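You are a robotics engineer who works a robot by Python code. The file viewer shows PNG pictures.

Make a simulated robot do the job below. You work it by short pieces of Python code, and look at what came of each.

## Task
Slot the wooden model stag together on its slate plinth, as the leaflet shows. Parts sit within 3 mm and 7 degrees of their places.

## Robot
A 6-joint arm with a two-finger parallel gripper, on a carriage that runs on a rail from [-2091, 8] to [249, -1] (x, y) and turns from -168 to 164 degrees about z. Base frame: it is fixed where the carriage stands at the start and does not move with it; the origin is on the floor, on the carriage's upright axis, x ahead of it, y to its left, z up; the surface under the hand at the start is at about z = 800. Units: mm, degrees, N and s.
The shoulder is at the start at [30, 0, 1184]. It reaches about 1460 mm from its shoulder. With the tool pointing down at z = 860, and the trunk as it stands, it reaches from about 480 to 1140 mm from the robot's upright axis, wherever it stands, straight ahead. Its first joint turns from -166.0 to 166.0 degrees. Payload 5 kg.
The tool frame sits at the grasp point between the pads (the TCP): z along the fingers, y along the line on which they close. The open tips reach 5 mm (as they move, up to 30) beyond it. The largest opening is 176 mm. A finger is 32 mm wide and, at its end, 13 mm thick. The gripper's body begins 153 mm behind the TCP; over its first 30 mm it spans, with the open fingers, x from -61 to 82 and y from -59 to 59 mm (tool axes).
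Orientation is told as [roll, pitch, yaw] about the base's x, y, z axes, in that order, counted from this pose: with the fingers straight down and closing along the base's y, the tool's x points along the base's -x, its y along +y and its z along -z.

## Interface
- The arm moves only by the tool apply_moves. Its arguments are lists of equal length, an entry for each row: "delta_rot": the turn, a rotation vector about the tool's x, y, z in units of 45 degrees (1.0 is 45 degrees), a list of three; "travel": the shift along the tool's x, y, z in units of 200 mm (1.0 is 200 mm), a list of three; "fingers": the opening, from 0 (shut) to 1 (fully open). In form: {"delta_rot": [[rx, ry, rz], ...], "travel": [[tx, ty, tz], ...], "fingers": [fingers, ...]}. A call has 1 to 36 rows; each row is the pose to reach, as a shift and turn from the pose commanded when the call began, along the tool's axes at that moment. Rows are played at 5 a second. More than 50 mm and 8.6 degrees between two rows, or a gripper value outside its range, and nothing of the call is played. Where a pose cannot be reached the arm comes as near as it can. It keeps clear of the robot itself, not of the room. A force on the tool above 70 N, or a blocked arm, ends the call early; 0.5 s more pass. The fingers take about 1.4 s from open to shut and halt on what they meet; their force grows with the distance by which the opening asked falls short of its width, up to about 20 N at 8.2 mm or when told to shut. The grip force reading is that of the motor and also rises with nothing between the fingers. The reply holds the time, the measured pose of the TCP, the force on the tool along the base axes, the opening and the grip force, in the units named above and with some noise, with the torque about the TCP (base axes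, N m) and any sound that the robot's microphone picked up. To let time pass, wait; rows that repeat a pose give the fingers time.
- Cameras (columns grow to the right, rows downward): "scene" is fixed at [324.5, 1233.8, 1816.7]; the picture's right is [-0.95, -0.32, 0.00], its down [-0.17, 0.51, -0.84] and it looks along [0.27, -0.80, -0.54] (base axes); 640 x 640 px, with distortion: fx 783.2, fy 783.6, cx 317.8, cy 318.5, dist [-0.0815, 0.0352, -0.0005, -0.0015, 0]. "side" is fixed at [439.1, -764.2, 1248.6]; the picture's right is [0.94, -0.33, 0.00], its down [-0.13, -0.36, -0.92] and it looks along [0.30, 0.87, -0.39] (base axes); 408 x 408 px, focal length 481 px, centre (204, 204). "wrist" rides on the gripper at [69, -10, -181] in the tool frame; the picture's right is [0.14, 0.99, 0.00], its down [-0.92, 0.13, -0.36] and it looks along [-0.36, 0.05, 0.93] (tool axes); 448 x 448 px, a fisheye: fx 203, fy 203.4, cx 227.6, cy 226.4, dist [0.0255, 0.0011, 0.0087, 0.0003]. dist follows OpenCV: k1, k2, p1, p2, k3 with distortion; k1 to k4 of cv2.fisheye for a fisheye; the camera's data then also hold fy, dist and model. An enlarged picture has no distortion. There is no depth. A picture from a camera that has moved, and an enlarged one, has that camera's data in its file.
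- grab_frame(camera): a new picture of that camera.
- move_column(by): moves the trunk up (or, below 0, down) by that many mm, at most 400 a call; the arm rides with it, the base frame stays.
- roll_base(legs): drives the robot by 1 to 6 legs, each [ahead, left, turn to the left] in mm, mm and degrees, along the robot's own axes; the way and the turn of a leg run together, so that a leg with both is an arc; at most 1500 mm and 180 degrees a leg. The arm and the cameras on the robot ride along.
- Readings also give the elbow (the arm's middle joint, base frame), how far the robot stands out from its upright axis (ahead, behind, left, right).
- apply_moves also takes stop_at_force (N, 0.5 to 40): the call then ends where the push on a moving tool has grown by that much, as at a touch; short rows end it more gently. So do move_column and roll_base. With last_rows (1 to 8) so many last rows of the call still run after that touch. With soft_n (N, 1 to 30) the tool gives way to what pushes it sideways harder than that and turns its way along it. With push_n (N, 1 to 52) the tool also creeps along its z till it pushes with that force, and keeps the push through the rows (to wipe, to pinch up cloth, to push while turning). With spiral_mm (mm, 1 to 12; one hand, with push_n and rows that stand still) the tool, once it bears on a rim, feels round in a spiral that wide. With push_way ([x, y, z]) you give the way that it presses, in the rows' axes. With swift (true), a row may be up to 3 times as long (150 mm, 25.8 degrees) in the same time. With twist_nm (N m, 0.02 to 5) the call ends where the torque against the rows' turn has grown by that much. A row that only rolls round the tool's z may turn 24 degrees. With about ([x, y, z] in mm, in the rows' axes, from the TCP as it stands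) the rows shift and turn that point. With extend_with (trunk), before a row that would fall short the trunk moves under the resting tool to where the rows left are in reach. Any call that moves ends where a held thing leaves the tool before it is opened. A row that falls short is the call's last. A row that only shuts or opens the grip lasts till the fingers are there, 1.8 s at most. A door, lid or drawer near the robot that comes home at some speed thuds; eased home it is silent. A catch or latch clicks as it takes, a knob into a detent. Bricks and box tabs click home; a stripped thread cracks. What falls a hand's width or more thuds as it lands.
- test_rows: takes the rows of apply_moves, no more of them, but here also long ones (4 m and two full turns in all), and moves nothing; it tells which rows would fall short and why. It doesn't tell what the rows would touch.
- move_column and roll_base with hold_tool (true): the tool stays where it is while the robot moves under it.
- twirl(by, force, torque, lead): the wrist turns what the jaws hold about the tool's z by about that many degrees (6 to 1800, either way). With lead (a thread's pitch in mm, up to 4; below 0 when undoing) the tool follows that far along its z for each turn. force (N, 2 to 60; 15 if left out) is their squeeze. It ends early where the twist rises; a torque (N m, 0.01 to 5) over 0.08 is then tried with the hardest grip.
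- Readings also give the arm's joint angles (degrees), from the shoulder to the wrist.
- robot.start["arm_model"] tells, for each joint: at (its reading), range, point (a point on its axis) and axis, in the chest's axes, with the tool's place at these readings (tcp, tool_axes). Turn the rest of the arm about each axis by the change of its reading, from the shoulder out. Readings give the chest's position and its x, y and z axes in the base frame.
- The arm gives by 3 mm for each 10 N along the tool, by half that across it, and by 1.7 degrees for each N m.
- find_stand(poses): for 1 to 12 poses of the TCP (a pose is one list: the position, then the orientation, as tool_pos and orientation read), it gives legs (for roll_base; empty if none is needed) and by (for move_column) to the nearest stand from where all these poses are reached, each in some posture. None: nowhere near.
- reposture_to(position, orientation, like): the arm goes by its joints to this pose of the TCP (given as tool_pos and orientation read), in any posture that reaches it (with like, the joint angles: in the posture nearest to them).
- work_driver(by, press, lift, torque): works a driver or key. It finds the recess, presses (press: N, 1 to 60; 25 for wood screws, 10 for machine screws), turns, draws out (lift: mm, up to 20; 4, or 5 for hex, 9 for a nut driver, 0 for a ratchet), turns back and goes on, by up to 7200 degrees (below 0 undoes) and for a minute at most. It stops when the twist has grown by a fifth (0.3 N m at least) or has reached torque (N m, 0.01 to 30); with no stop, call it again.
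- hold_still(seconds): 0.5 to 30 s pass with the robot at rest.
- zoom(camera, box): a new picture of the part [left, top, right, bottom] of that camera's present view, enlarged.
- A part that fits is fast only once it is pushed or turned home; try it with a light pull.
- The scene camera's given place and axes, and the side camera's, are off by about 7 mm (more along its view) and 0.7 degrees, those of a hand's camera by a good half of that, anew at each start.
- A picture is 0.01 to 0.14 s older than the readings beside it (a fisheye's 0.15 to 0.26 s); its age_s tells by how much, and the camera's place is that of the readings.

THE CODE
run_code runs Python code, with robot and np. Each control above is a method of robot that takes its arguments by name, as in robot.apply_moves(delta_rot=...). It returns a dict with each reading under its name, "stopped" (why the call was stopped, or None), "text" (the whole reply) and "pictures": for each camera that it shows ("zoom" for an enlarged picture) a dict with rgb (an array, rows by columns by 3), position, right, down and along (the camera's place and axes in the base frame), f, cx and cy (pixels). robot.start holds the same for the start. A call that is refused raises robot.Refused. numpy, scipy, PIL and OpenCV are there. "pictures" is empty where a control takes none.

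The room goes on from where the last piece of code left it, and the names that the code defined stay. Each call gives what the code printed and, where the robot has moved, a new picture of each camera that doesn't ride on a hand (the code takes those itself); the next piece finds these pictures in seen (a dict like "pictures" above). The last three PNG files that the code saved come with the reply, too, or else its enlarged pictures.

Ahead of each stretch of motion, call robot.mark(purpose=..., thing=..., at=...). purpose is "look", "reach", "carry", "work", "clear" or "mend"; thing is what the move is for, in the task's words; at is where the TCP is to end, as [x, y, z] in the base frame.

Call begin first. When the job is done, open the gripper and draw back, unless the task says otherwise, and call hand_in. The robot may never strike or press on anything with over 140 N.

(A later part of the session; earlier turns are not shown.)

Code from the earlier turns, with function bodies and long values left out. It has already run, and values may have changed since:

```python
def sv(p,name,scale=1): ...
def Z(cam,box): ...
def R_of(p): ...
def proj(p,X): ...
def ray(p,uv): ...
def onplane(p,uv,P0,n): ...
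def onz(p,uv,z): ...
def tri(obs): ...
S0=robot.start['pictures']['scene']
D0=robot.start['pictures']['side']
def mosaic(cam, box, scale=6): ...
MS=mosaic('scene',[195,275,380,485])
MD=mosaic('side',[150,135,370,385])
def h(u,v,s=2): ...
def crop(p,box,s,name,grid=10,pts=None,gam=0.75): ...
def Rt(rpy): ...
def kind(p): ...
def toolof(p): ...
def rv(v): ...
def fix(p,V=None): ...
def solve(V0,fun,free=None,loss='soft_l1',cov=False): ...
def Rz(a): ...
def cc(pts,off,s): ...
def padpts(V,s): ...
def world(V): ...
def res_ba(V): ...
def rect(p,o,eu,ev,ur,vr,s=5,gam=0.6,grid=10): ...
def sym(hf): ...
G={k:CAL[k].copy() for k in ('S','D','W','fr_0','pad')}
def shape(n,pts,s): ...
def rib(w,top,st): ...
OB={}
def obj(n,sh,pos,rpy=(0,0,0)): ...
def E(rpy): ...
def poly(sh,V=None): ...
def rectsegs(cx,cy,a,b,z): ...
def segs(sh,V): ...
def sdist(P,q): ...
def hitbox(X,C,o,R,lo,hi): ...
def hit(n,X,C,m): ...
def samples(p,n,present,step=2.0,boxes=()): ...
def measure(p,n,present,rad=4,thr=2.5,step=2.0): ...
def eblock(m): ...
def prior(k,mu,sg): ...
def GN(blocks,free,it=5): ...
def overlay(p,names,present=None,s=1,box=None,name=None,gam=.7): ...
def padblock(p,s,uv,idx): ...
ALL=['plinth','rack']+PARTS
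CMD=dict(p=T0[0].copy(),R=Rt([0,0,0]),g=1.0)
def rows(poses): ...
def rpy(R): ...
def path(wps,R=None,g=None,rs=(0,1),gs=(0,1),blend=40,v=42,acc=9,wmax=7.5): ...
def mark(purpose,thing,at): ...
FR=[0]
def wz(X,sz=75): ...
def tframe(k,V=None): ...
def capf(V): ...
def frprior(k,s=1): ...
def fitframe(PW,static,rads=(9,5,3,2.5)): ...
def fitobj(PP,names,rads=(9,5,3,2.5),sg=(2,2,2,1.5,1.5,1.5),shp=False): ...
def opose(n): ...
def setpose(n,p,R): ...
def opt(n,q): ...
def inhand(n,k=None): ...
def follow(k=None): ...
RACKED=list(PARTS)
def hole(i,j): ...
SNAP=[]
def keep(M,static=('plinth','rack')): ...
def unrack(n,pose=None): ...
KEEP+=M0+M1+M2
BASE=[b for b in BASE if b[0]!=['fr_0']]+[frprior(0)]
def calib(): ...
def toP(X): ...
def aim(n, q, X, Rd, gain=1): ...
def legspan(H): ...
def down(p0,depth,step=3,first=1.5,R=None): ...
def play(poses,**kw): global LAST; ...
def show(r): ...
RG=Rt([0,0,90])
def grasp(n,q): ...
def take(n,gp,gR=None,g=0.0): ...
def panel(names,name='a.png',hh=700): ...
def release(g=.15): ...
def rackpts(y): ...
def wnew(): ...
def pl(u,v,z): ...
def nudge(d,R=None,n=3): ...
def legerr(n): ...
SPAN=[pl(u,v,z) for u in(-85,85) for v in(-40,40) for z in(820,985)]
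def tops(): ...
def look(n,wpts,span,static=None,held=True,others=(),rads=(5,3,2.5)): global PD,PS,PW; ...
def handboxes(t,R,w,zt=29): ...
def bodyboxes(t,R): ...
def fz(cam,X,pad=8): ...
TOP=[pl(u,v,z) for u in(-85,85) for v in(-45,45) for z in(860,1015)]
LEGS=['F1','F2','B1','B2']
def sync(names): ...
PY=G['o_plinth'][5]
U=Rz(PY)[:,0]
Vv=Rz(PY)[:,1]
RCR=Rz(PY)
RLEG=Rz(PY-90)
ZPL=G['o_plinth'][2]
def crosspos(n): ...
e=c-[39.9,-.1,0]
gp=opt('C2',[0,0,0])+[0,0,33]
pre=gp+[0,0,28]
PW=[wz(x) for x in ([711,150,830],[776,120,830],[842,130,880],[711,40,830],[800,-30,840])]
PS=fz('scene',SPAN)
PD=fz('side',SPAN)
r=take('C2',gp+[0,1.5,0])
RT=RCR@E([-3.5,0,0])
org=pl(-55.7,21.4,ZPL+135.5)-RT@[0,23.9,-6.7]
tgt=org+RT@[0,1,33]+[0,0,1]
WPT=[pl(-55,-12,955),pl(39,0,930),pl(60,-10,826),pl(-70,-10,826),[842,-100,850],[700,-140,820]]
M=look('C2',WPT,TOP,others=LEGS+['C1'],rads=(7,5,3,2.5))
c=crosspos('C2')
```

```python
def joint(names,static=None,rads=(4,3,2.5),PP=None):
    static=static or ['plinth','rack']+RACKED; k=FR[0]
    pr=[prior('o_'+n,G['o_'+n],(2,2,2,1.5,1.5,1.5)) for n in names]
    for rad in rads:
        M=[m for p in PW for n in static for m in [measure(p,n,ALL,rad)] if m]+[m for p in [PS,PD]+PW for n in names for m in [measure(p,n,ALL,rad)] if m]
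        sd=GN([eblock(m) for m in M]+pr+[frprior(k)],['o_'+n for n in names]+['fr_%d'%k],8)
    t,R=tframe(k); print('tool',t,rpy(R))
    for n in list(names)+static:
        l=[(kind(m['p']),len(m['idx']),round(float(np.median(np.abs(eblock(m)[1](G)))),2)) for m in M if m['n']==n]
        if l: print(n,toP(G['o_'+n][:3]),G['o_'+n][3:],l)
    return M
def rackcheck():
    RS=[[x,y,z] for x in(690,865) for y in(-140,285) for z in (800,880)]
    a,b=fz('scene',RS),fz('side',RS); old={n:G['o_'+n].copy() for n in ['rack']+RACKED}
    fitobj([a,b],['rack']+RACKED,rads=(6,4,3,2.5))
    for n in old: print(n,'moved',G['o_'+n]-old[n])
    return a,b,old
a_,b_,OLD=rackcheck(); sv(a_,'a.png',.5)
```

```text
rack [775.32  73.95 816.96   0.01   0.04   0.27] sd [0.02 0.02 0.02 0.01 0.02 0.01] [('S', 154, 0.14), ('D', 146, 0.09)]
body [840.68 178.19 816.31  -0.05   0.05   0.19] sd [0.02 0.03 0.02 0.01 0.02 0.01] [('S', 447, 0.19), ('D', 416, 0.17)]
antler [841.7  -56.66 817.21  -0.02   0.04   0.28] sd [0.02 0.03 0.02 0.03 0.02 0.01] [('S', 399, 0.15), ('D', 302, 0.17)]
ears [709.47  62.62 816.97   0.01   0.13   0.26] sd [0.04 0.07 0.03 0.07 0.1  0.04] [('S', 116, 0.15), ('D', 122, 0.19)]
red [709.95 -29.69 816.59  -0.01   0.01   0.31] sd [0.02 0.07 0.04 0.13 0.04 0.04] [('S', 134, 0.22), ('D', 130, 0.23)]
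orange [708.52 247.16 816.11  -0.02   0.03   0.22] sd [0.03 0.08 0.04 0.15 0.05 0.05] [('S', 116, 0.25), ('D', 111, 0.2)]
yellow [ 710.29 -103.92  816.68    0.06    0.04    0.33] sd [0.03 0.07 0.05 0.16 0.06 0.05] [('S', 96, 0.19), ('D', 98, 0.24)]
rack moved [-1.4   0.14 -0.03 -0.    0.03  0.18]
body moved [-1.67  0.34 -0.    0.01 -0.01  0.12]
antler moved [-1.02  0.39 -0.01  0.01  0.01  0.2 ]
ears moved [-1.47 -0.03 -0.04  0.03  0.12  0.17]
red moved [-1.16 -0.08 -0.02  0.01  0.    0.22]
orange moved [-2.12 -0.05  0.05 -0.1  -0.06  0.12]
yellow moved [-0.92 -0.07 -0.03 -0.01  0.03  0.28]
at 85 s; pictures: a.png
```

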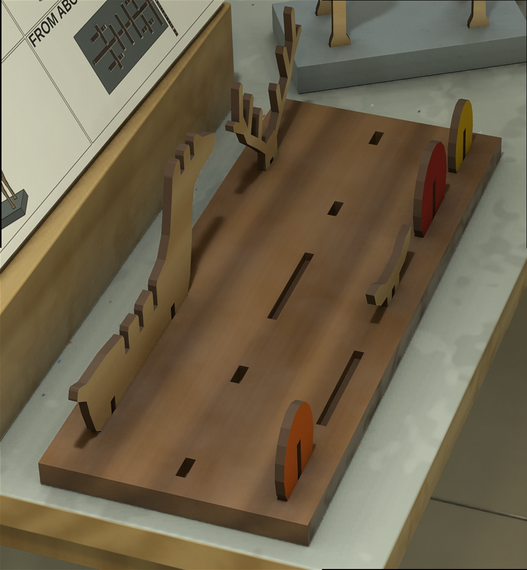

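```python
def retire(old,tag):
    for n,pose in old.items():
        nn=n+'@'+tag; OB[nn]=OB[n]; G['o_'+nn]=pose.copy(); SNAP.append(nn)
        for m in KEEP:
            if m['n']==n: m['n']=nn
        if n=='rack': BASE.append(prior('o_'+nn,pose,[50,50,50,.01,.01,5]))
retire(OLD,'a')
M=joint(['C2','C1']+LEGS); inhand('C2'); tops(); crosspos('C1'); c=crosspos('C2')
print(toP(opt('F1',[0,0,117])),toP(opt('F2',[0,0,117])))
panel(['C1','C2']+LEGS+['plinth'],hh=500)
```

```text
tool [ 759.3  -288.27 1001.29] [ -0.12   3.33 122.45]
C2 [-54.32  -1.59 143.38] [-3.51 -0.62 32.53] [('S', 70, 0.34), ('D', 105, 0.27), ('W', 74, 0.37), ('W', 67, 0.41), ('W', 10, 0.42)]
C1 [ 37.9   -0.14 106.26] [ 0.06 -2.23 32.14] [('S', 76, 0.25), ('D', 68, 0.17), ('W', 118, 0.42), ('W', 97, 0.35), ('W', 41, 0.39)]
F1 [-56.14  23.81  -5.04] [ -0.05   1.35 -57.58] [('S', 162, 0.24), ('D', 216, 0.13)]
F2 [-55.59 -23.84  -5.1 ] [ -0.01   0.03 -57.61] [('S', 99, 0.3), ('D', 126, 0.15), ('W', 100, 0.19), ('W', 102, 0.18)]
B1 [ 55.96 -23.87  -5.18] [  2.09   0.   -57.64] [('S', 112, 0.32), ('D', 177, 0.11), ('W', 146, 0.23), ('W', 146, 0.39)]
B2 [56.05 23.78 -5.19] [  1.95  -0.12 -57.64] [('S', 158, 0.18), ('D', 31, 0.07), ('W', 162, 0.25), ('W', 109, 0.69), ('W', 99, 0.2)]
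plinth [0. 0. 0.] [-0.01 -0.01 32.42] [('W', 48, 0.43), ('W', 60, 1.1), ('W', 63, 0.93), ('W', 51, 0.46), ('W', 5, 1.74)]
rack [153.33 298.62  -7.77] [0.01 0.04 0.27] [('W', 12, 0.1), ('W', 29, 0.26)]
antler [139.35 152.78  -7.55] [-0.02  0.04  0.28] [('W', 199, 0.3)]
in hand [ 1.06  0.05 33.29] [-0.18 -0.5   0.04]
F1 slot [-56.    20.62 129.93]
F2 slot [-55.53 -23.94 129.9 ]
B2 slot [ 37.39  24.05 129.26]
B1 slot [ 36.99 -23.88 129.22]
C1 [[38.04, -24.04, 99.54], [38.27, 23.76, 99.6]]
C2 [[-54.22, -25.86, 138.15], [-54.28, 21.85, 135.23]]
[-56.02  21.04 111.93] [-55.54 -23.93 111.9 ]
at 85 s; pictures: a.png
```

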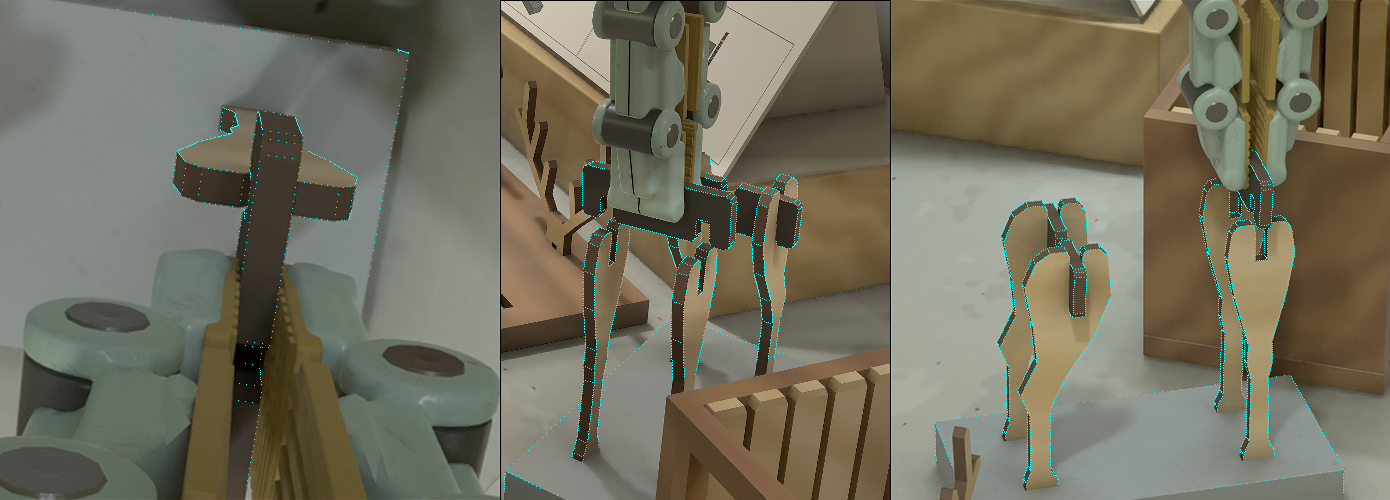

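```python
def look(n,wpts,span,static=None,held=True,others=(),rads=(5,3),anchor=()):
    global PW,PS,PD
    wnew(); PW=[wz(x) for x in wpts]
    PS=fz('scene',span); PD=fz('side',span)
    import io,contextlib
    with contextlib.redirect_stdout(io.StringIO()):
        fitframe(PW,(static or ['plinth','rack']+RACKED)+list(anchor))
        if held: follow()
        fitobj([PS,PD]+PW,[n]+list(others),rads=rads)
    M=joint([n]+list(others),(static or ['plinth','rack']+RACKED)+[a for a in anchor if a not in others],rads=(3,2.5))
    if held: inhand(n)
    return M
mark('work','cross piece',pl(-55.7,1,965))
p0=CMD['p']-1.4*U-.5*Vv
r=play(down(p0,25.3,first=1,step=4),stop_at_force=4)
M=look('C2',WPT,TOP,others=['F1','F2'],anchor=['B1','B2','C1']); c=crosspos('C2')
print(toP(opt('F1',[0,0,117])),toP(opt('F2',[0,0,117])))
panel(['C1','C2']+LEGS+['plinth'])
```

```text
t 87.0 pos [757.7, -290.4, 975.6] cmd [ 757.52 -290.55  976.98] ori [-0.2, 3.4, 122.3] F [-0.2, 0.0, 0.3] M [-0.02, 0.01, 0.0] w 6.0 gf 18.6 stop  {}
frame 27 tool [ 757.69 -291.72  975.21] [ -0.1    3.5  122.47]
tool [ 758.14 -289.67  975.85] [ -0.02   3.34 122.38]
C2 [-56.23  -1.81 117.45] [-3.41 -0.16 32.51] [('S', 59, 0.58), ('D', 85, 0.45), ('W', 71, 0.77), ('W', 63, 0.78), ('W', 6, 0.9)]
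F1 [-56.06  23.83  -5.03] [  0.09   1.17 -57.63] [('S', 138, 0.23), ('D', 175, 0.16), ('W', 2, 2.11)]
F2 [-55.73 -23.81  -5.21] [  0.16   0.   -57.75] [('S', 67, 0.28), ('D', 92, 0.52), ('W', 113, 0.28), ('W', 113, 0.34)]
plinth [0. 0. 0.] [-0.01 -0.01 32.42] [('W', 29, 1.1), ('W', 47, 1.39), ('W', 66, 1.37), ('W', 47, 0.47), ('W', 3, 1.39)]
rack [153.33 298.62  -7.77] [0.01 0.04 0.27] [('W', 4, 0.61), ('W', 19, 0.23)]
antler [139.35 152.78  -7.55] [-0.02  0.04  0.28] [('W', 225, 0.23)]
B1 [ 55.96 -23.87  -5.18] [  2.09   0.   -57.64] [('W', 152, 0.18), ('W', 152, 0.14)]
B2 [56.05 23.78 -5.19] [  1.95  -0.12 -57.64] [('W', 158, 0.3), ('W', 100, 0.17), ('W', 74, 0.25)]
C1 [ 37.9   -0.14 106.26] [ 0.06 -2.23 32.14] [('W', 108, 0.37), ('W', 99, 0.26), ('W', 26, 0.6)]
in hand [ 0.7   0.16 33.76] [-0.06 -0.14  0.12]
C2 [[-56.18, -26.07, 112.17], [-56.25, 21.65, 109.34]]
[-56.23  21.41 111.94] [-56.04 -23.84 111.79]
at 87 s; pictures: scene, side, a.png
```

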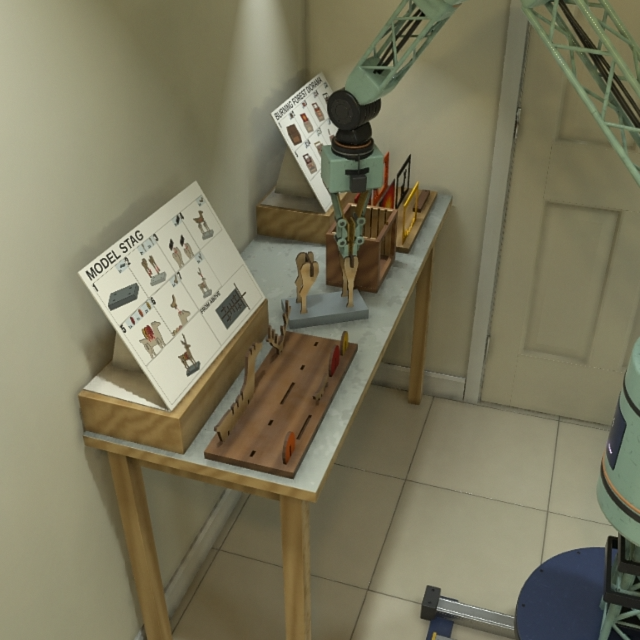

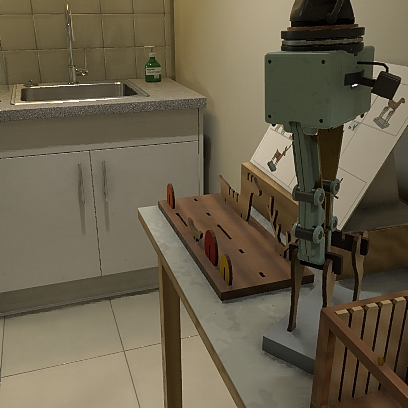

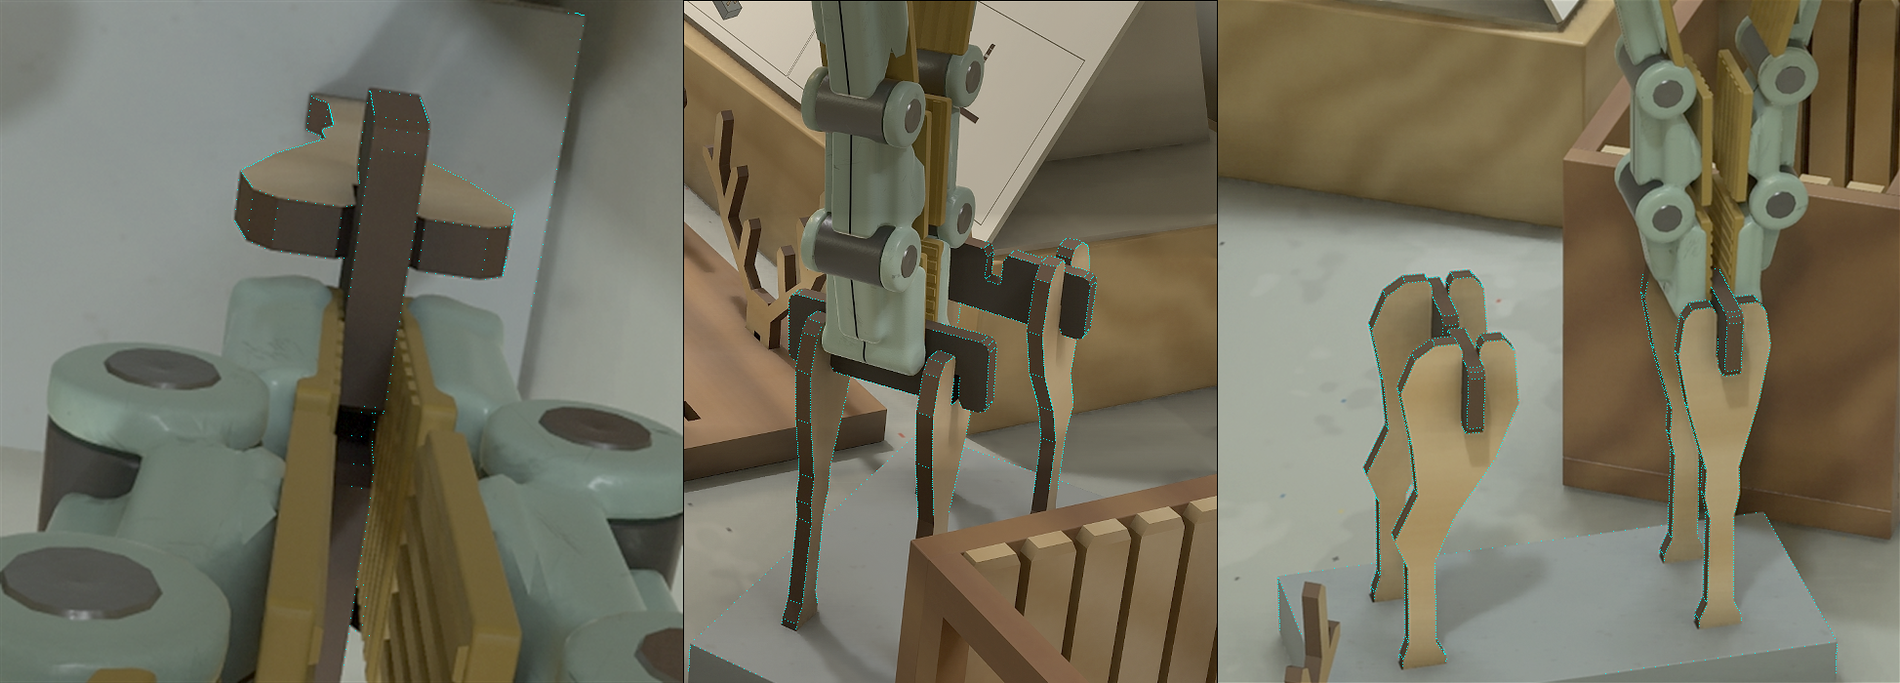

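```python
p_,R_=opose('C2'); q=[0,23.9,-6.7]
seq=[(23.0,109.7,-3.41),(24.2,109.7,-3.41),(24.1,109.3,-2.3),(24.0,108.8,-1.1),(23.9,108,0),(23.9,105,0),(23.9,102,0),(23.9,99,0),(23.9,96,0)]
ps=[aim('C2',q,pl(-56,v,ZPL+z),E([a,G['o_C2'][4],G['o_C2'][5]]))+(0,) for v,z,a in seq]
r=play(ps,stop_at_force=5)
M=look('C2',WPT,TOP,others=['F1','F2'],anchor=['B1','B2','C1'],rads=(8,5,3)); c=crosspos('C2')
print(toP(opt('F1',[0,0,117])),toP(opt('F2',[0,0,117])))
panel(['C1','C2']+LEGS+['plinth'])
```

```text
t 89.5 pos [758.9, -289.5, 964.8] cmd [ 757.86 -290.58  964.78] ori [-0.2, 0.1, 122.3] F [-0.3, 0.3, 1.9] M [0.05, 0.04, -0.01] w 6.0 gf 19.3 stop stopped in row 9: the force on the tool changed by as much as was asked; the commanded pose now lies on the row's line, as far along as the tool got {}
frame 28 tool [ 758.56 -290.23  966.57] [ -0.15   0.17 122.31]
tool [ 758.92 -289.37  964.23] [ -0.15   0.21 122.4 ]
C2 [-55.26  -0.45 106.75] [-0.23 -0.23 32.51] [('S', 49, 0.17), ('D', 65, 0.35), ('W', 58, 0.51), ('W', 51, 0.42), ('W', 4, 0.93)]
F1 [-56.    24.02  -5.12] [ -0.21   0.24 -57.53] [('S', 144, 0.25), ('D', 172, 0.18), ('W', 8, 0.58), ('W', 8, 0.61)]
F2 [-55.64 -23.85  -5.14] [ -0.07   0.13 -57.58] [('S', 65, 0.35), ('D', 102, 0.14), ('W', 143, 0.28), ('W', 143, 0.27)]
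plinth [0. 0. 0.] [-0.01 -0.01 32.42] [('W', 26, 0.22), ('W', 20, 1.19), ('W', 53, 1.07), ('W', 58, 0.51), ('W', 3, 1.21)]
rack [153.33 298.62  -7.77] [0.01 0.04 0.27] [('W', 3, 0.15), ('W', 19, 0.26)]
antler [139.35 152.78  -7.55] [-0.02  0.04  0.28] [('W', 200, 0.31)]
B1 [ 55.96 -23.87  -5.18] [  2.09   0.   -57.64] [('W', 162, 0.31), ('W', 161, 0.63)]
B2 [56.05 23.78 -5.19] [  1.95  -0.12 -57.64] [('W', 162, 1.07), ('W', 82, 0.23), ('W', 91, 0.39)]
C1 [ 37.9   -0.14 106.26] [ 0.06 -2.23 32.14] [('W', 106, 0.6), ('W', 95, 0.68), ('W', 39, 0.67)]
in hand [ 1.02  0.09 32.74] [-0.02 -0.09  0.11]
C2 [[-55.2, -24.38, 100.15], [-55.27, 23.42, 99.96]]
[-55.55  23.51 111.88] [-55.46 -24.15 111.86]
at 90 s; pictures: scene, side, a.png
```

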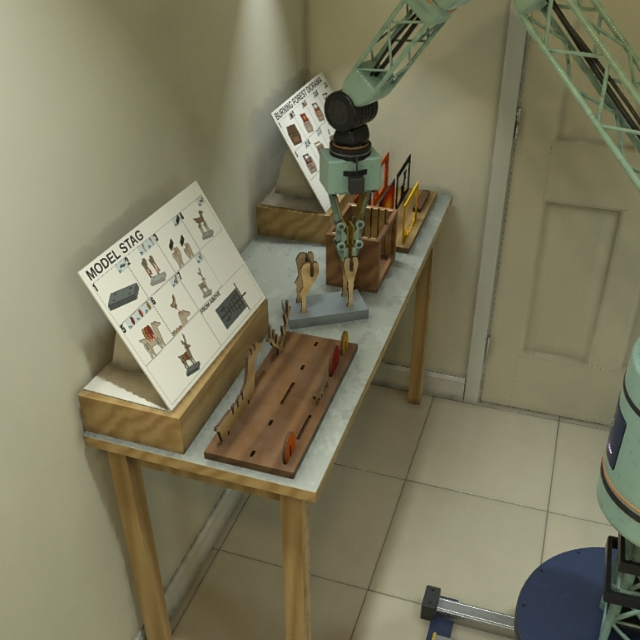

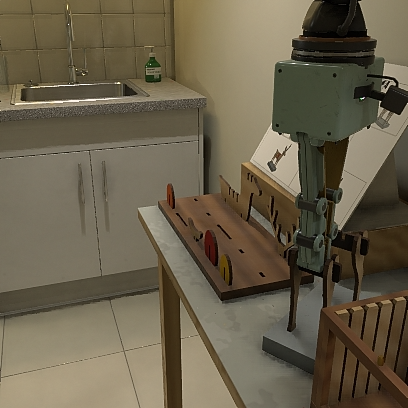

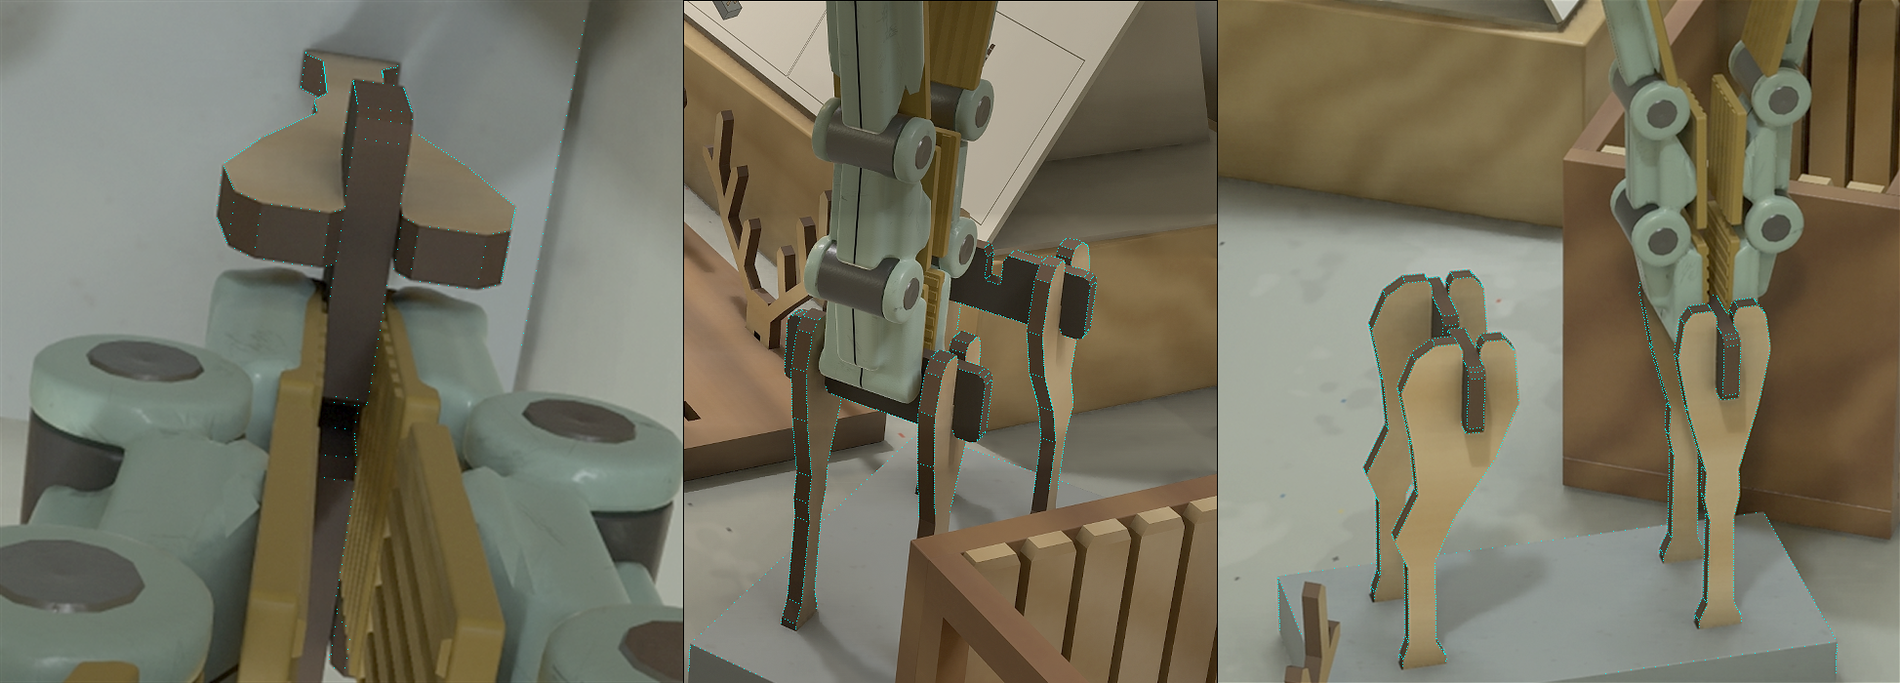

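```python
print(onz(fix(MD),[(1113,875),(625,440)],800)); print(onz(fix(MS),[(0,985),(447,315)],800))
print(tri([(fix(MD),(1143,607)),(fix(MS),(438,145))]))
print(tri([(fix(MD),(600,157)),(fix(S0),(170,409))]),tri([(fix(D0),(313,50.5)),(fix(S0),(78,272))]))
p,R=opose('body'); sv(rect(b_,p-3*R[:,0],R[:,1],R[:,2],(-140,100),(-5,120),6),'a.png')
```

```text
[[ 903.21 -145.03  800.  ]
 [ 903.27  202.95  800.  ]]
[[ 903.15  241.79  800.  ]
 [ 908.94 -160.61  800.  ]]
(array([ 902.78, -144.46,  887.94]), [np.float64(0.25531893154586843), np.float64(0.2553189315454753)])
(array([923.97, 278.6 , 895.26]), [np.float64(1.909984082466846), np.float64(1.9099840824670486)]) (array([1072.41,  272.89, 1153.12]), [np.float64(0.47436831965635495), np.float64(0.47436831965645165)])
at 90 s; pictures: a.png
```

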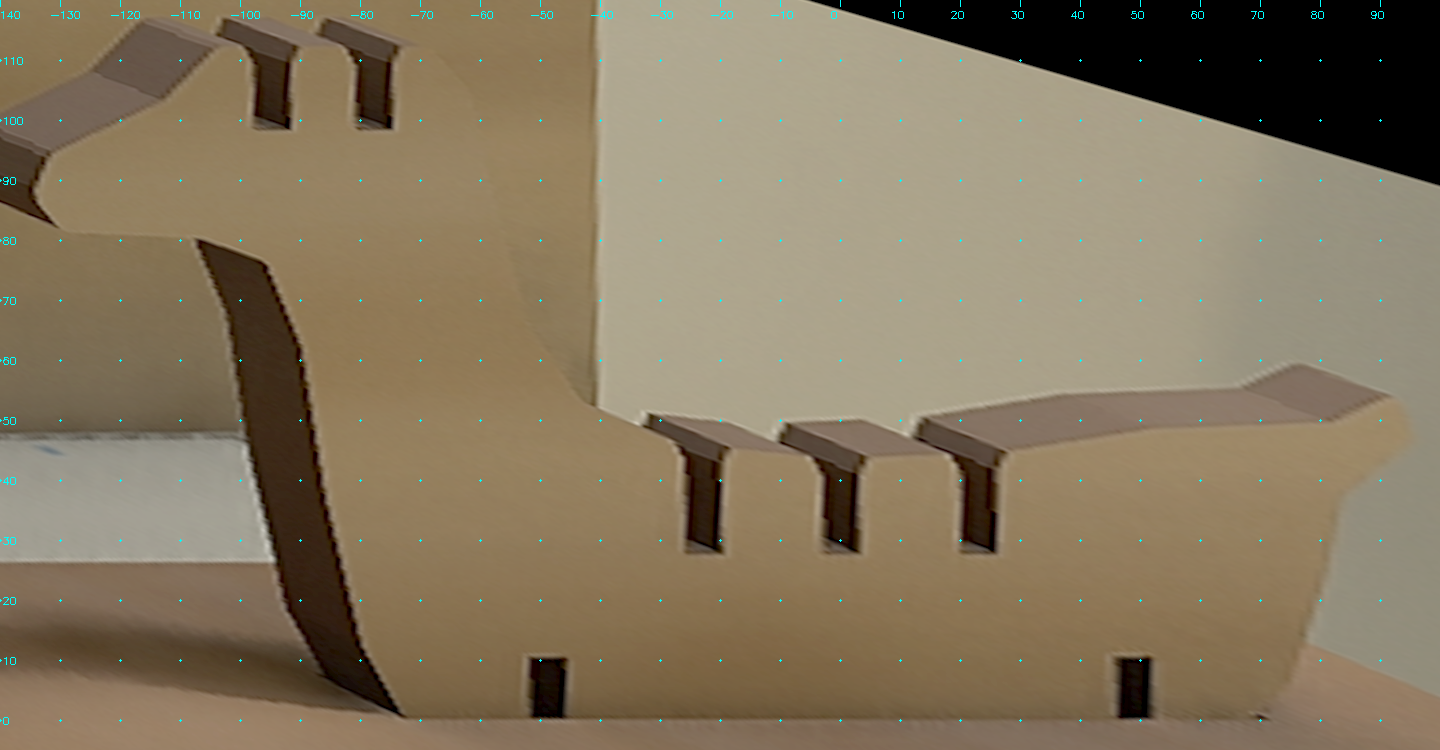

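```python
mark('clear','cross piece',np.r_[CMD['p'][:2],1010]); release()
gp=opt('body',[0,0,0])+[0,0,43]; pre=gp+[0,0,43]; gR=Rz(G['o_body'][5])@RG
mark('reach','body',gp)
play(path([CMD['p']+[0,0,70],gp+[0,0,155],pre],gR,rs=(.15,.75),blend=[32,45]))
wnew(); PW=[wz(x) for x in ([841,165,860],[841,100,920],[711,40,830],[711,240,840],[800,-30,840])]
M=fitframe(PW,['plinth','rack']+RACKED); print(pre)
PS=fz('scene',SPAN); PD=fz('side',SPAN); M+=fitobj([PS,PD],LEGS+['C1','C2'],rads=(5,3,2.5))
tops(); crosspos('C1'); crosspos('C2'); panel(LEGS+['plinth','C1','C2','body'],hh=700)
```

```text
t 90.3 pos [758.9, -289.5, 964.8] cmd [ 757.86 -290.58  964.78] ori [-0.2, 0.1, 122.3] F [0.7, -1.0, 0.7] M [0.01, 0.03, 0.0] w 25.7 gf 0.0 stop  {'mean force': [-0.33, -0.04, -0.09]}
t 94.8 pos [842.1, 179.5, 902.1] cmd [840.68 178.19 902.31] ori [0.0, 0.0, 90.3] F [-1.0, -0.7, 0.5] M [0.03, 0.02, 0.02] w 25.7 gf 0.1 stop  {}
frame 29 tool [841.43 179.94 900.68] [ 0.05  0.1  90.17]
tool fit [840.07 178.73 899.8 ] [ 0.18  0.07 90.27] sd [0.02 0.04 0.03 0.01 0.01 0.  ] n 762 res 0.30
[840.68 178.19 902.31]
F1 [ 745.9  -269.9   819.64   -0.06    0.13  -57.63] sd [0.02 0.04 0.03 0.02 0.02 0.07] [('S', 142, 0.2), ('D', 196, 0.17)]
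F2 [ 771.87 -310.22  819.62    0.01   -0.    -57.64] sd [0.04 0.08 0.03 0.03 0.04 0.07] [('S', 112, 0.17), ('D', 102, 0.16)]
B1 [ 866.04 -250.44  819.62    2.12    0.05  -57.7 ] sd [0.03 0.05 0.03 0.03 0.02 0.05] [('S', 112, 0.27), ('D', 178, 0.11)]
B2 [ 840.5  -210.14  819.64    2.07   -0.03  -57.7 ] sd [0.05 0.13 0.03 0.03 0.06 0.07] [('S', 161, 0.22), ('D', 92, 0.14)]
C1 [ 837.91 -240.21  930.99    0.11   -2.21   32.44] sd [0.03 0.04 0.02 0.05 0.14 0.06] [('S', 75, 0.23), ('D', 113, 0.2)]
C2 [ 759.23 -290.1   931.38    0.06   -0.04   32.64] sd [0.03 0.04 0.02 0.05 0.12 0.05] [('S', 77, 0.25), ('D', 115, 0.29)]
F1 slot [-55.67  23.78 129.9 ]
F2 slot [-55.52 -23.85 129.88]
B2 slot [ 37.11  23.94 129.29]
B1 slot [ 36.96 -23.95 129.25]
C1 [[38.05, -24.04, 99.49], [38.02, 23.76, 99.59]]
C2 [[-55.3, -23.98, 99.91], [-55.48, 23.82, 99.97]]
at 95 s; pictures: scene, side, a.png
```

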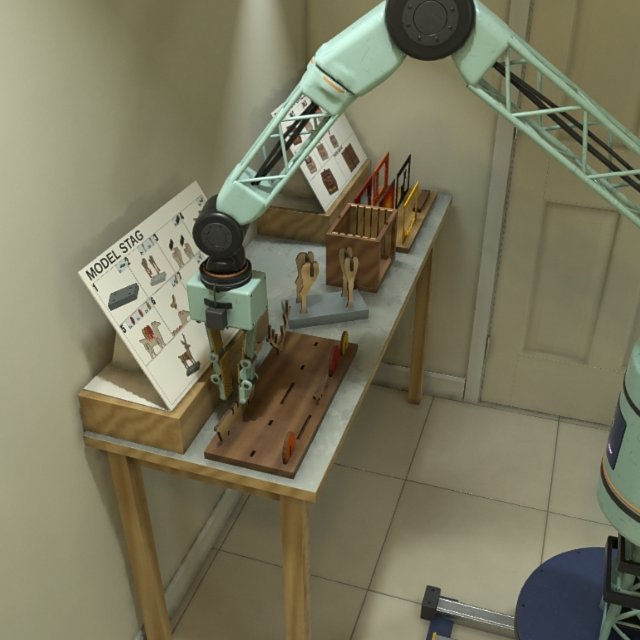

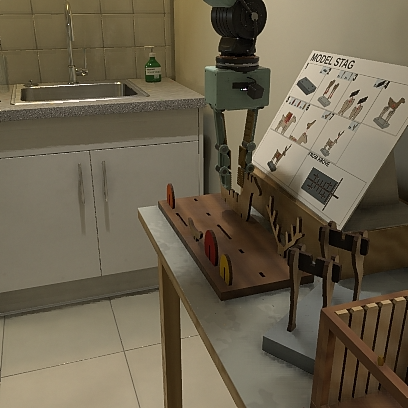

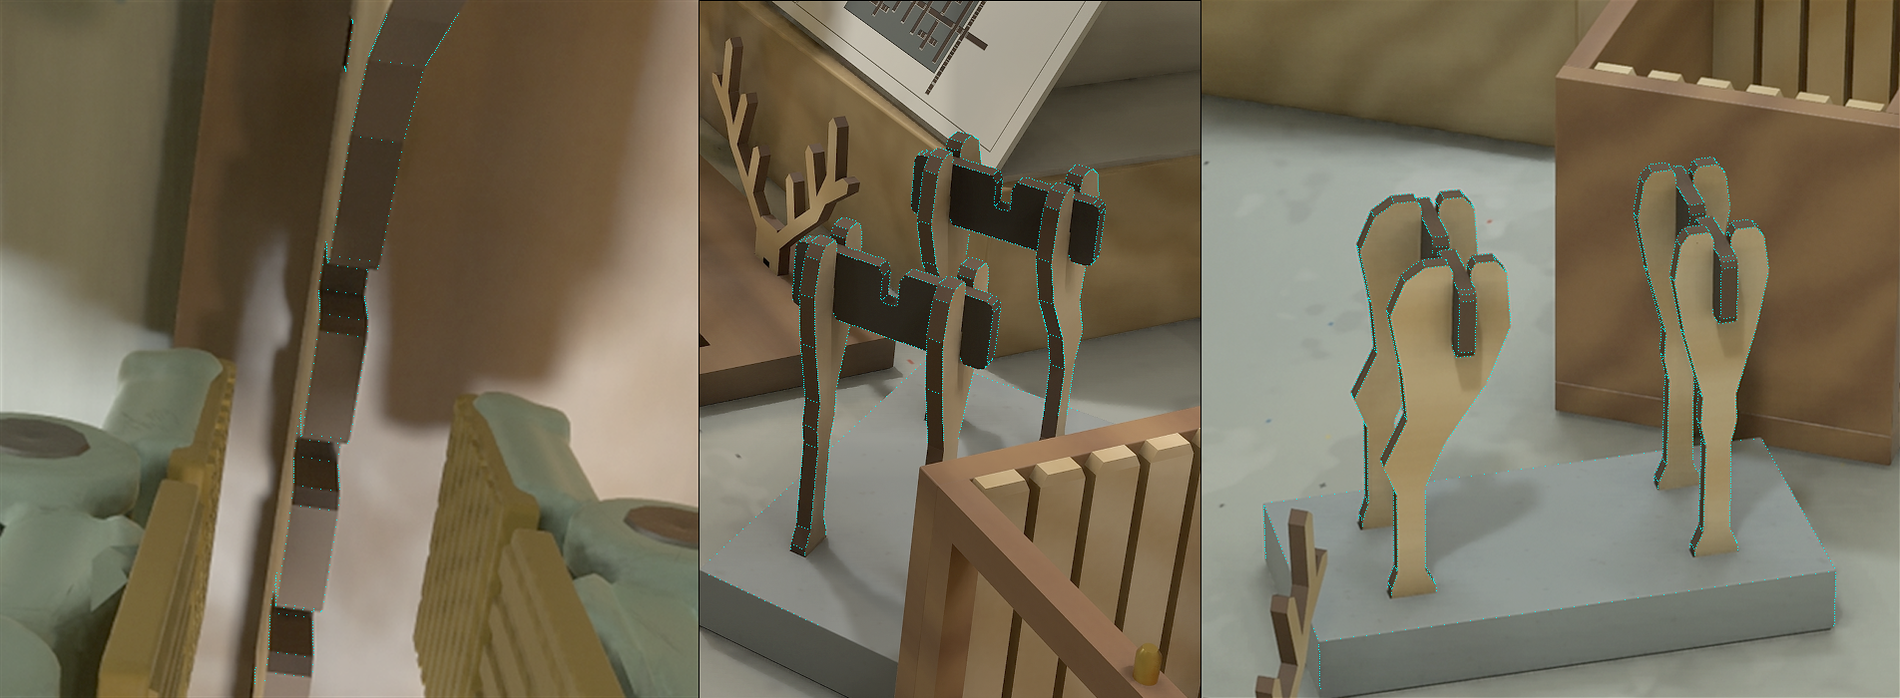

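```python
keep(M)
r=take('body',gp+[.2,0,0])
assert 4<r['gripper_width']<7
tgt=pl(-6.7,0,ZPL+143+43)
mark('carry','body',pl(-7,0,ZPL+102.5+43))
play(path([np.r_[CMD['p'][:2],1048],tgt+[0,0,34],tgt],RLEG@RG,rs=(.33,.88),blend=[60,25],acc=7))
BSP=[pl(u,v,z) for u in(-145,95) for v in(-45,45) for z in(880,1085)]
WPT=[pl(-55,0,950),pl(-100,0,1070),pl(-80,20,826),pl(39,-24,930),pl(39,24,930),[842,-100,850],[710,-110,830]]
M=look('body',WPT,BSP,anchor=LEGS+['C1','C2'],rads=(8,5,3))
print(toP(opt('body',[[0,-48.75,-12],[0,48.85,-5]])))
panel(['body','C1','C2']+LEGS+['plinth'])
p,R=opose('body'); sv(np.vstack([rect(PS,p-3*R[:,0],R[:,1],R[:,2],(-90,90),(-25,25),9,.6,grid=5),rect(PD,p+3*R[:,0],R[:,1],R[:,2],(-90,90),(-25,25),9,.5,grid=5)]),'b.png')
```

```text
t 96.7 pos [842.8, 178.2, 859.2] cmd [841.31 177.81 861.07] ori [0.0, 0.0, 90.3] F [1.0, 0.2, -0.6] M [-0.04, 0.03, 0.0] w 6.3 gf 18.9 stop  {}
t 101.6 pos [800.3, -265.1, 1009.9] cmd [ 800.31 -263.92 1010.75] ori [-0.1, 0.0, 32.4] F [1.1, 0.9, -0.3] M [-0.01, 0.01, 0.02] w 6.3 gf 18.7 stop  {}
frame 30 tool [ 801.96 -264.   1009.93] [-0.03  0.06 32.45]
tool [ 800.72 -263.29 1009.16] [-0.14  0.02 32.5 ]
body [ -5.29   0.31 140.67] [  0.01   0.   -57.45] [('S', 439, 0.36), ('D', 316, 0.53), ('W', 188, 0.41), ('W', 134, 0.31), ('W', 181, 0.35), ('W', 66, 0.32), ('W', 59, 0.38)]
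plinth [0. 0. 0.] [-0.01 -0.01 32.42] [('W', 60, 0.36), ('W', 22, 0.34), ('W', 34, 0.45), ('W', 4, 0.36), ('W', 5, 0.16)]
rack [153.33 298.62  -7.77] [0.01 0.04 0.27] [('W', 2, 1.12), ('W', 4, 0.78), ('W', 45, 0.18)]
red [ 42.59 246.18  -8.12] [-0.01  0.01  0.31] [('W', 105, 0.18)]
yellow [  3.08 183.33  -8.04] [0.06 0.04 0.33] [('W', 77, 0.24)]
F1 [-55.84  24.12  -5.09] [ -0.06   0.13 -57.63] [('W', 75, 0.47), ('W', 75, 0.45)]
F2 [-55.53 -23.83  -5.12] [  0.01  -0.   -57.64] [('W', 89, 0.22), ('W', 90, 0.19)]
C2 [-55.39  -0.09 106.64] [ 0.06 -0.04 32.64] [('W', 71, 0.28), ('W', 59, 0.58)]
in hand [-0.71  0.14 43.75] [0.03 0.14 0.05]
[[-54.04   0.2  128.67]
 [ 43.56   0.43 135.67]]
at 102 s; pictures: scene, side, a.png, b.png
```

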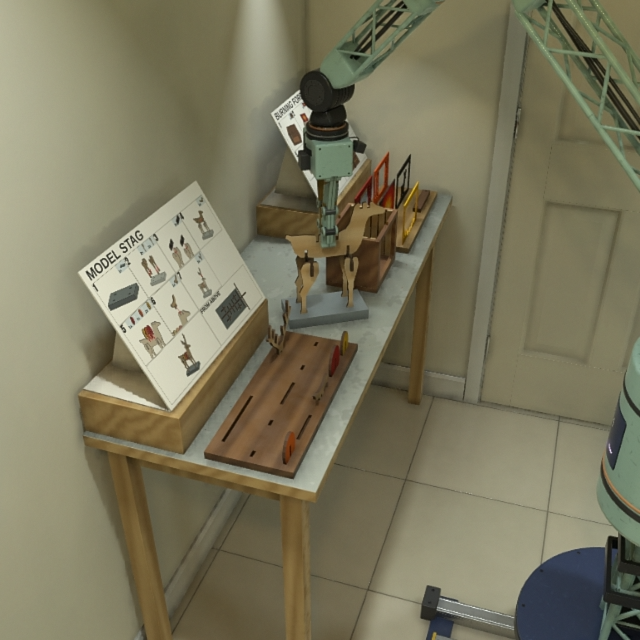

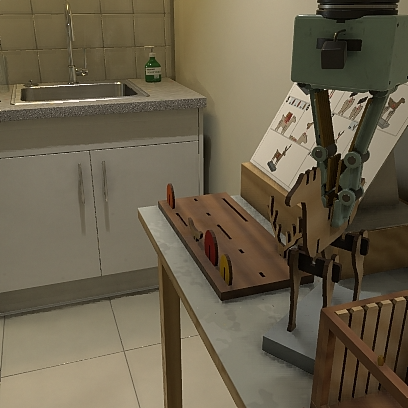

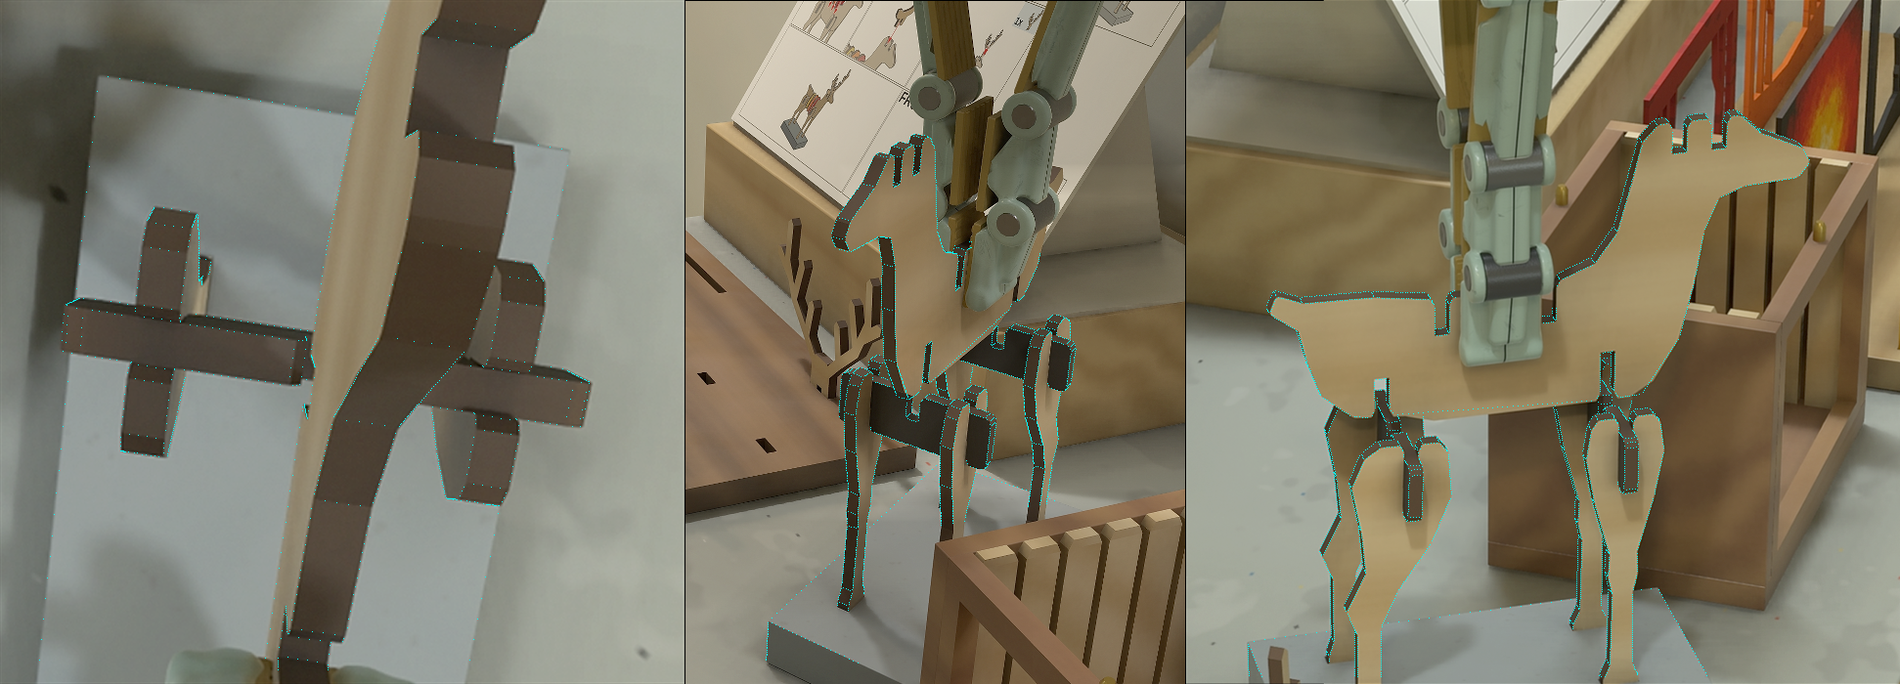

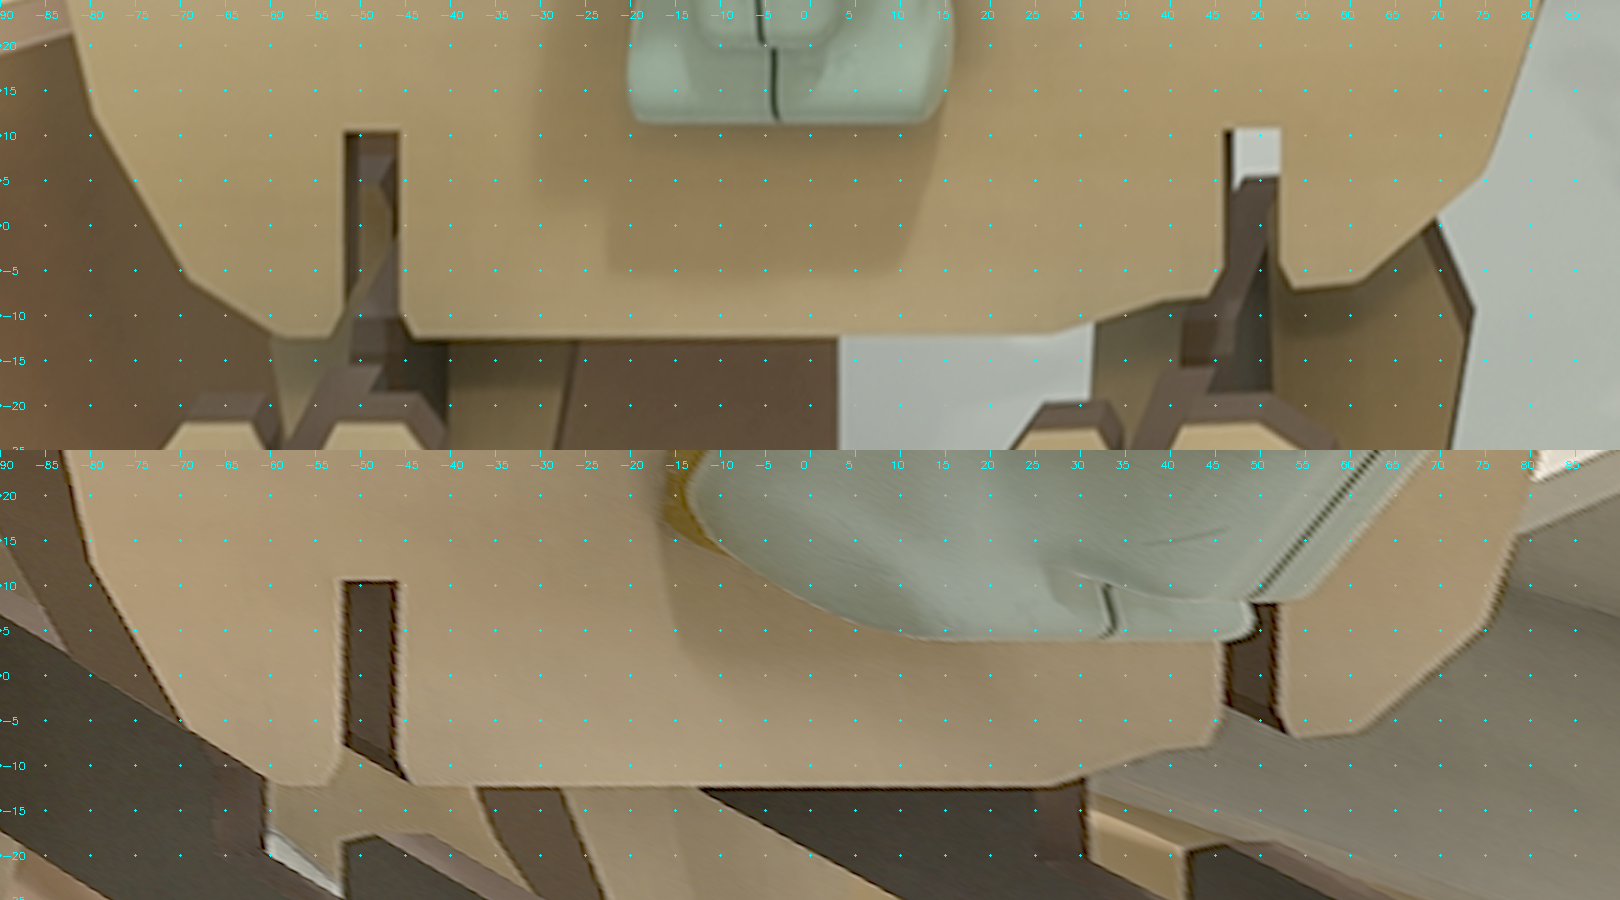

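```python
bp=G['sh_body'].tolist()
shape('body2',bp[:45]+[(61,-6.3),(53.8,-7),(52.25,-4.2),(52.25,10.6),(45.95,10.6),(45.95,-4.7),(44.3,-7.8),(39.5,-8.3),(27,-12.2),(-44,-12.3),(-45.55,-9.3),(-45.55,10.6),(-51.85,10.6),(-51.85,-9.3),(-53.4,-12.3),(-58.7,-12.3),(-69,-6.2),(-79.6,12)]+bp[60:],False); OB['body']='body2'
M=joint(['body'],['plinth','rack']+RACKED+LEGS+['C1','C2']); inhand('body')
b=toP(G['o_body'][:3]); print(b)
mark('work','body',pl(-7,0,ZPL+102.5+43))
p0=CMD['p']+(-7.1-b[0])*U+(-.1-b[1])*.7*Vv
r=play(down(p0,b[2]-121.8,first=1,step=4),stop_at_force=4)
M=look('body',WPT,BSP,others=['C1','C2'],anchor=LEGS); crosspos('C1'); crosspos('C2')
panel(['body','C1','C2']+LEGS+['plinth'])
```

```text
tool [ 800.72 -263.3  1009.16] [-0.14  0.02 32.5 ]
body [ -5.3    0.32 140.67] [  0.01   0.01 -57.45] [('S', 465, 0.34), ('D', 348, 0.41), ('W', 189, 0.31), ('W', 133, 0.31), ('W', 181, 0.31), ('W', 66, 0.26), ('W', 59, 0.33)]
plinth [0. 0. 0.] [-0.01 -0.01 32.42] [('W', 60, 0.37), ('W', 22, 0.34), ('W', 34, 0.45), ('W', 4, 0.37), ('W', 5, 0.16)]
rack [153.33 298.62  -7.77] [0.01 0.04 0.27] [('W', 2, 1.12), ('W', 4, 0.78), ('W', 45, 0.19)]
red [ 42.59 246.18  -8.12] [-0.01  0.01  0.31] [('W', 105, 0.19)]
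yellow [  3.08 183.33  -8.04] [0.06 0.04 0.33] [('W', 77, 0.25)]
F1 [-55.84  24.12  -5.09] [ -0.06   0.13 -57.63] [('W', 75, 0.46), ('W', 75, 0.44)]
F2 [-55.53 -23.83  -5.12] [  0.01  -0.   -57.64] [('W', 89, 0.22), ('W', 90, 0.2)]
C2 [-55.39  -0.09 106.64] [ 0.06 -0.04 32.64] [('W', 71, 0.27), ('W', 59, 0.59)]
in hand [-0.7   0.14 43.74] [0.03 0.15 0.05]
[ -5.3    0.32 140.67]
t 103.2 pos [798.6, -263.8, 991.1] cmd [ 798.95 -265.14  991.88] ori [0.0, 0.1, 32.4] F [0.5, -0.6, -1.3] M [0.04, -0.02, -0.02] w 6.3 gf 18.5 stop  {}
frame 31 tool [ 798.4  -264.71  991.34] [-0.07  0.04 32.43]
tool [ 798.67 -263.6   991.52] [ 0.02  0.07 32.47]
body [ -7.32   1.32 121.79] [ -0.01   0.07 -57.46] [('S', 406, 0.32), ('D', 312, 0.44), ('W', 178, 0.65), ('W', 133, 0.69), ('W', 185, 0.58), ('W', 38, 0.68), ('W', 40, 0.72)]
C1 [ 37.67   1.29 106.26] [ 0.01 -2.15 32.46] [('S', 57, 0.19), ('D', 51, 0.2), ('W', 2, 0.42), ('W', 2, 0.27)]
C2 [-55.68   0.12 106.64] [ 0.12 -0.07 32.86] [('S', 55, 0.48), ('D', 83, 0.33), ('W', 78, 0.34), ('W', 64, 0.29)]
plinth [0. 0. 0.] [-0.01 -0.01 32.42] [('W', 59, 0.39), ('W', 16, 0.34), ('W', 30, 0.55)]
rack [153.33 298.62  -7.77] [0.01 0.04 0.27] [('W', 44, 0.65)]
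red [ 42.59 246.18  -8.12] [-0.01  0.01  0.31] [('W', 107, 0.31)]
yellow [  3.08 183.33  -8.04] [0.06 0.04 0.33] [('W', 80, 0.3)]
F1 [-55.84  24.12  -5.09] [ -0.06   0.13 -57.63] [('W', 72, 0.77), ('W', 69, 0.52)]
F2 [-55.53 -23.83  -5.12] [  0.01  -0.   -57.64] [('W', 85, 0.58), ('W', 82, 0.49)]
in hand [-0.63  0.18 44.98] [0.06 0.05 0.07]
C1 [[37.94, -22.61, 99.56], [37.91, 25.19, 99.58]]
C2 [[-55.49, -23.76, 99.89], [-55.85, 24.04, 100.0]]
at 103 s; pictures: scene, side, a.png
```

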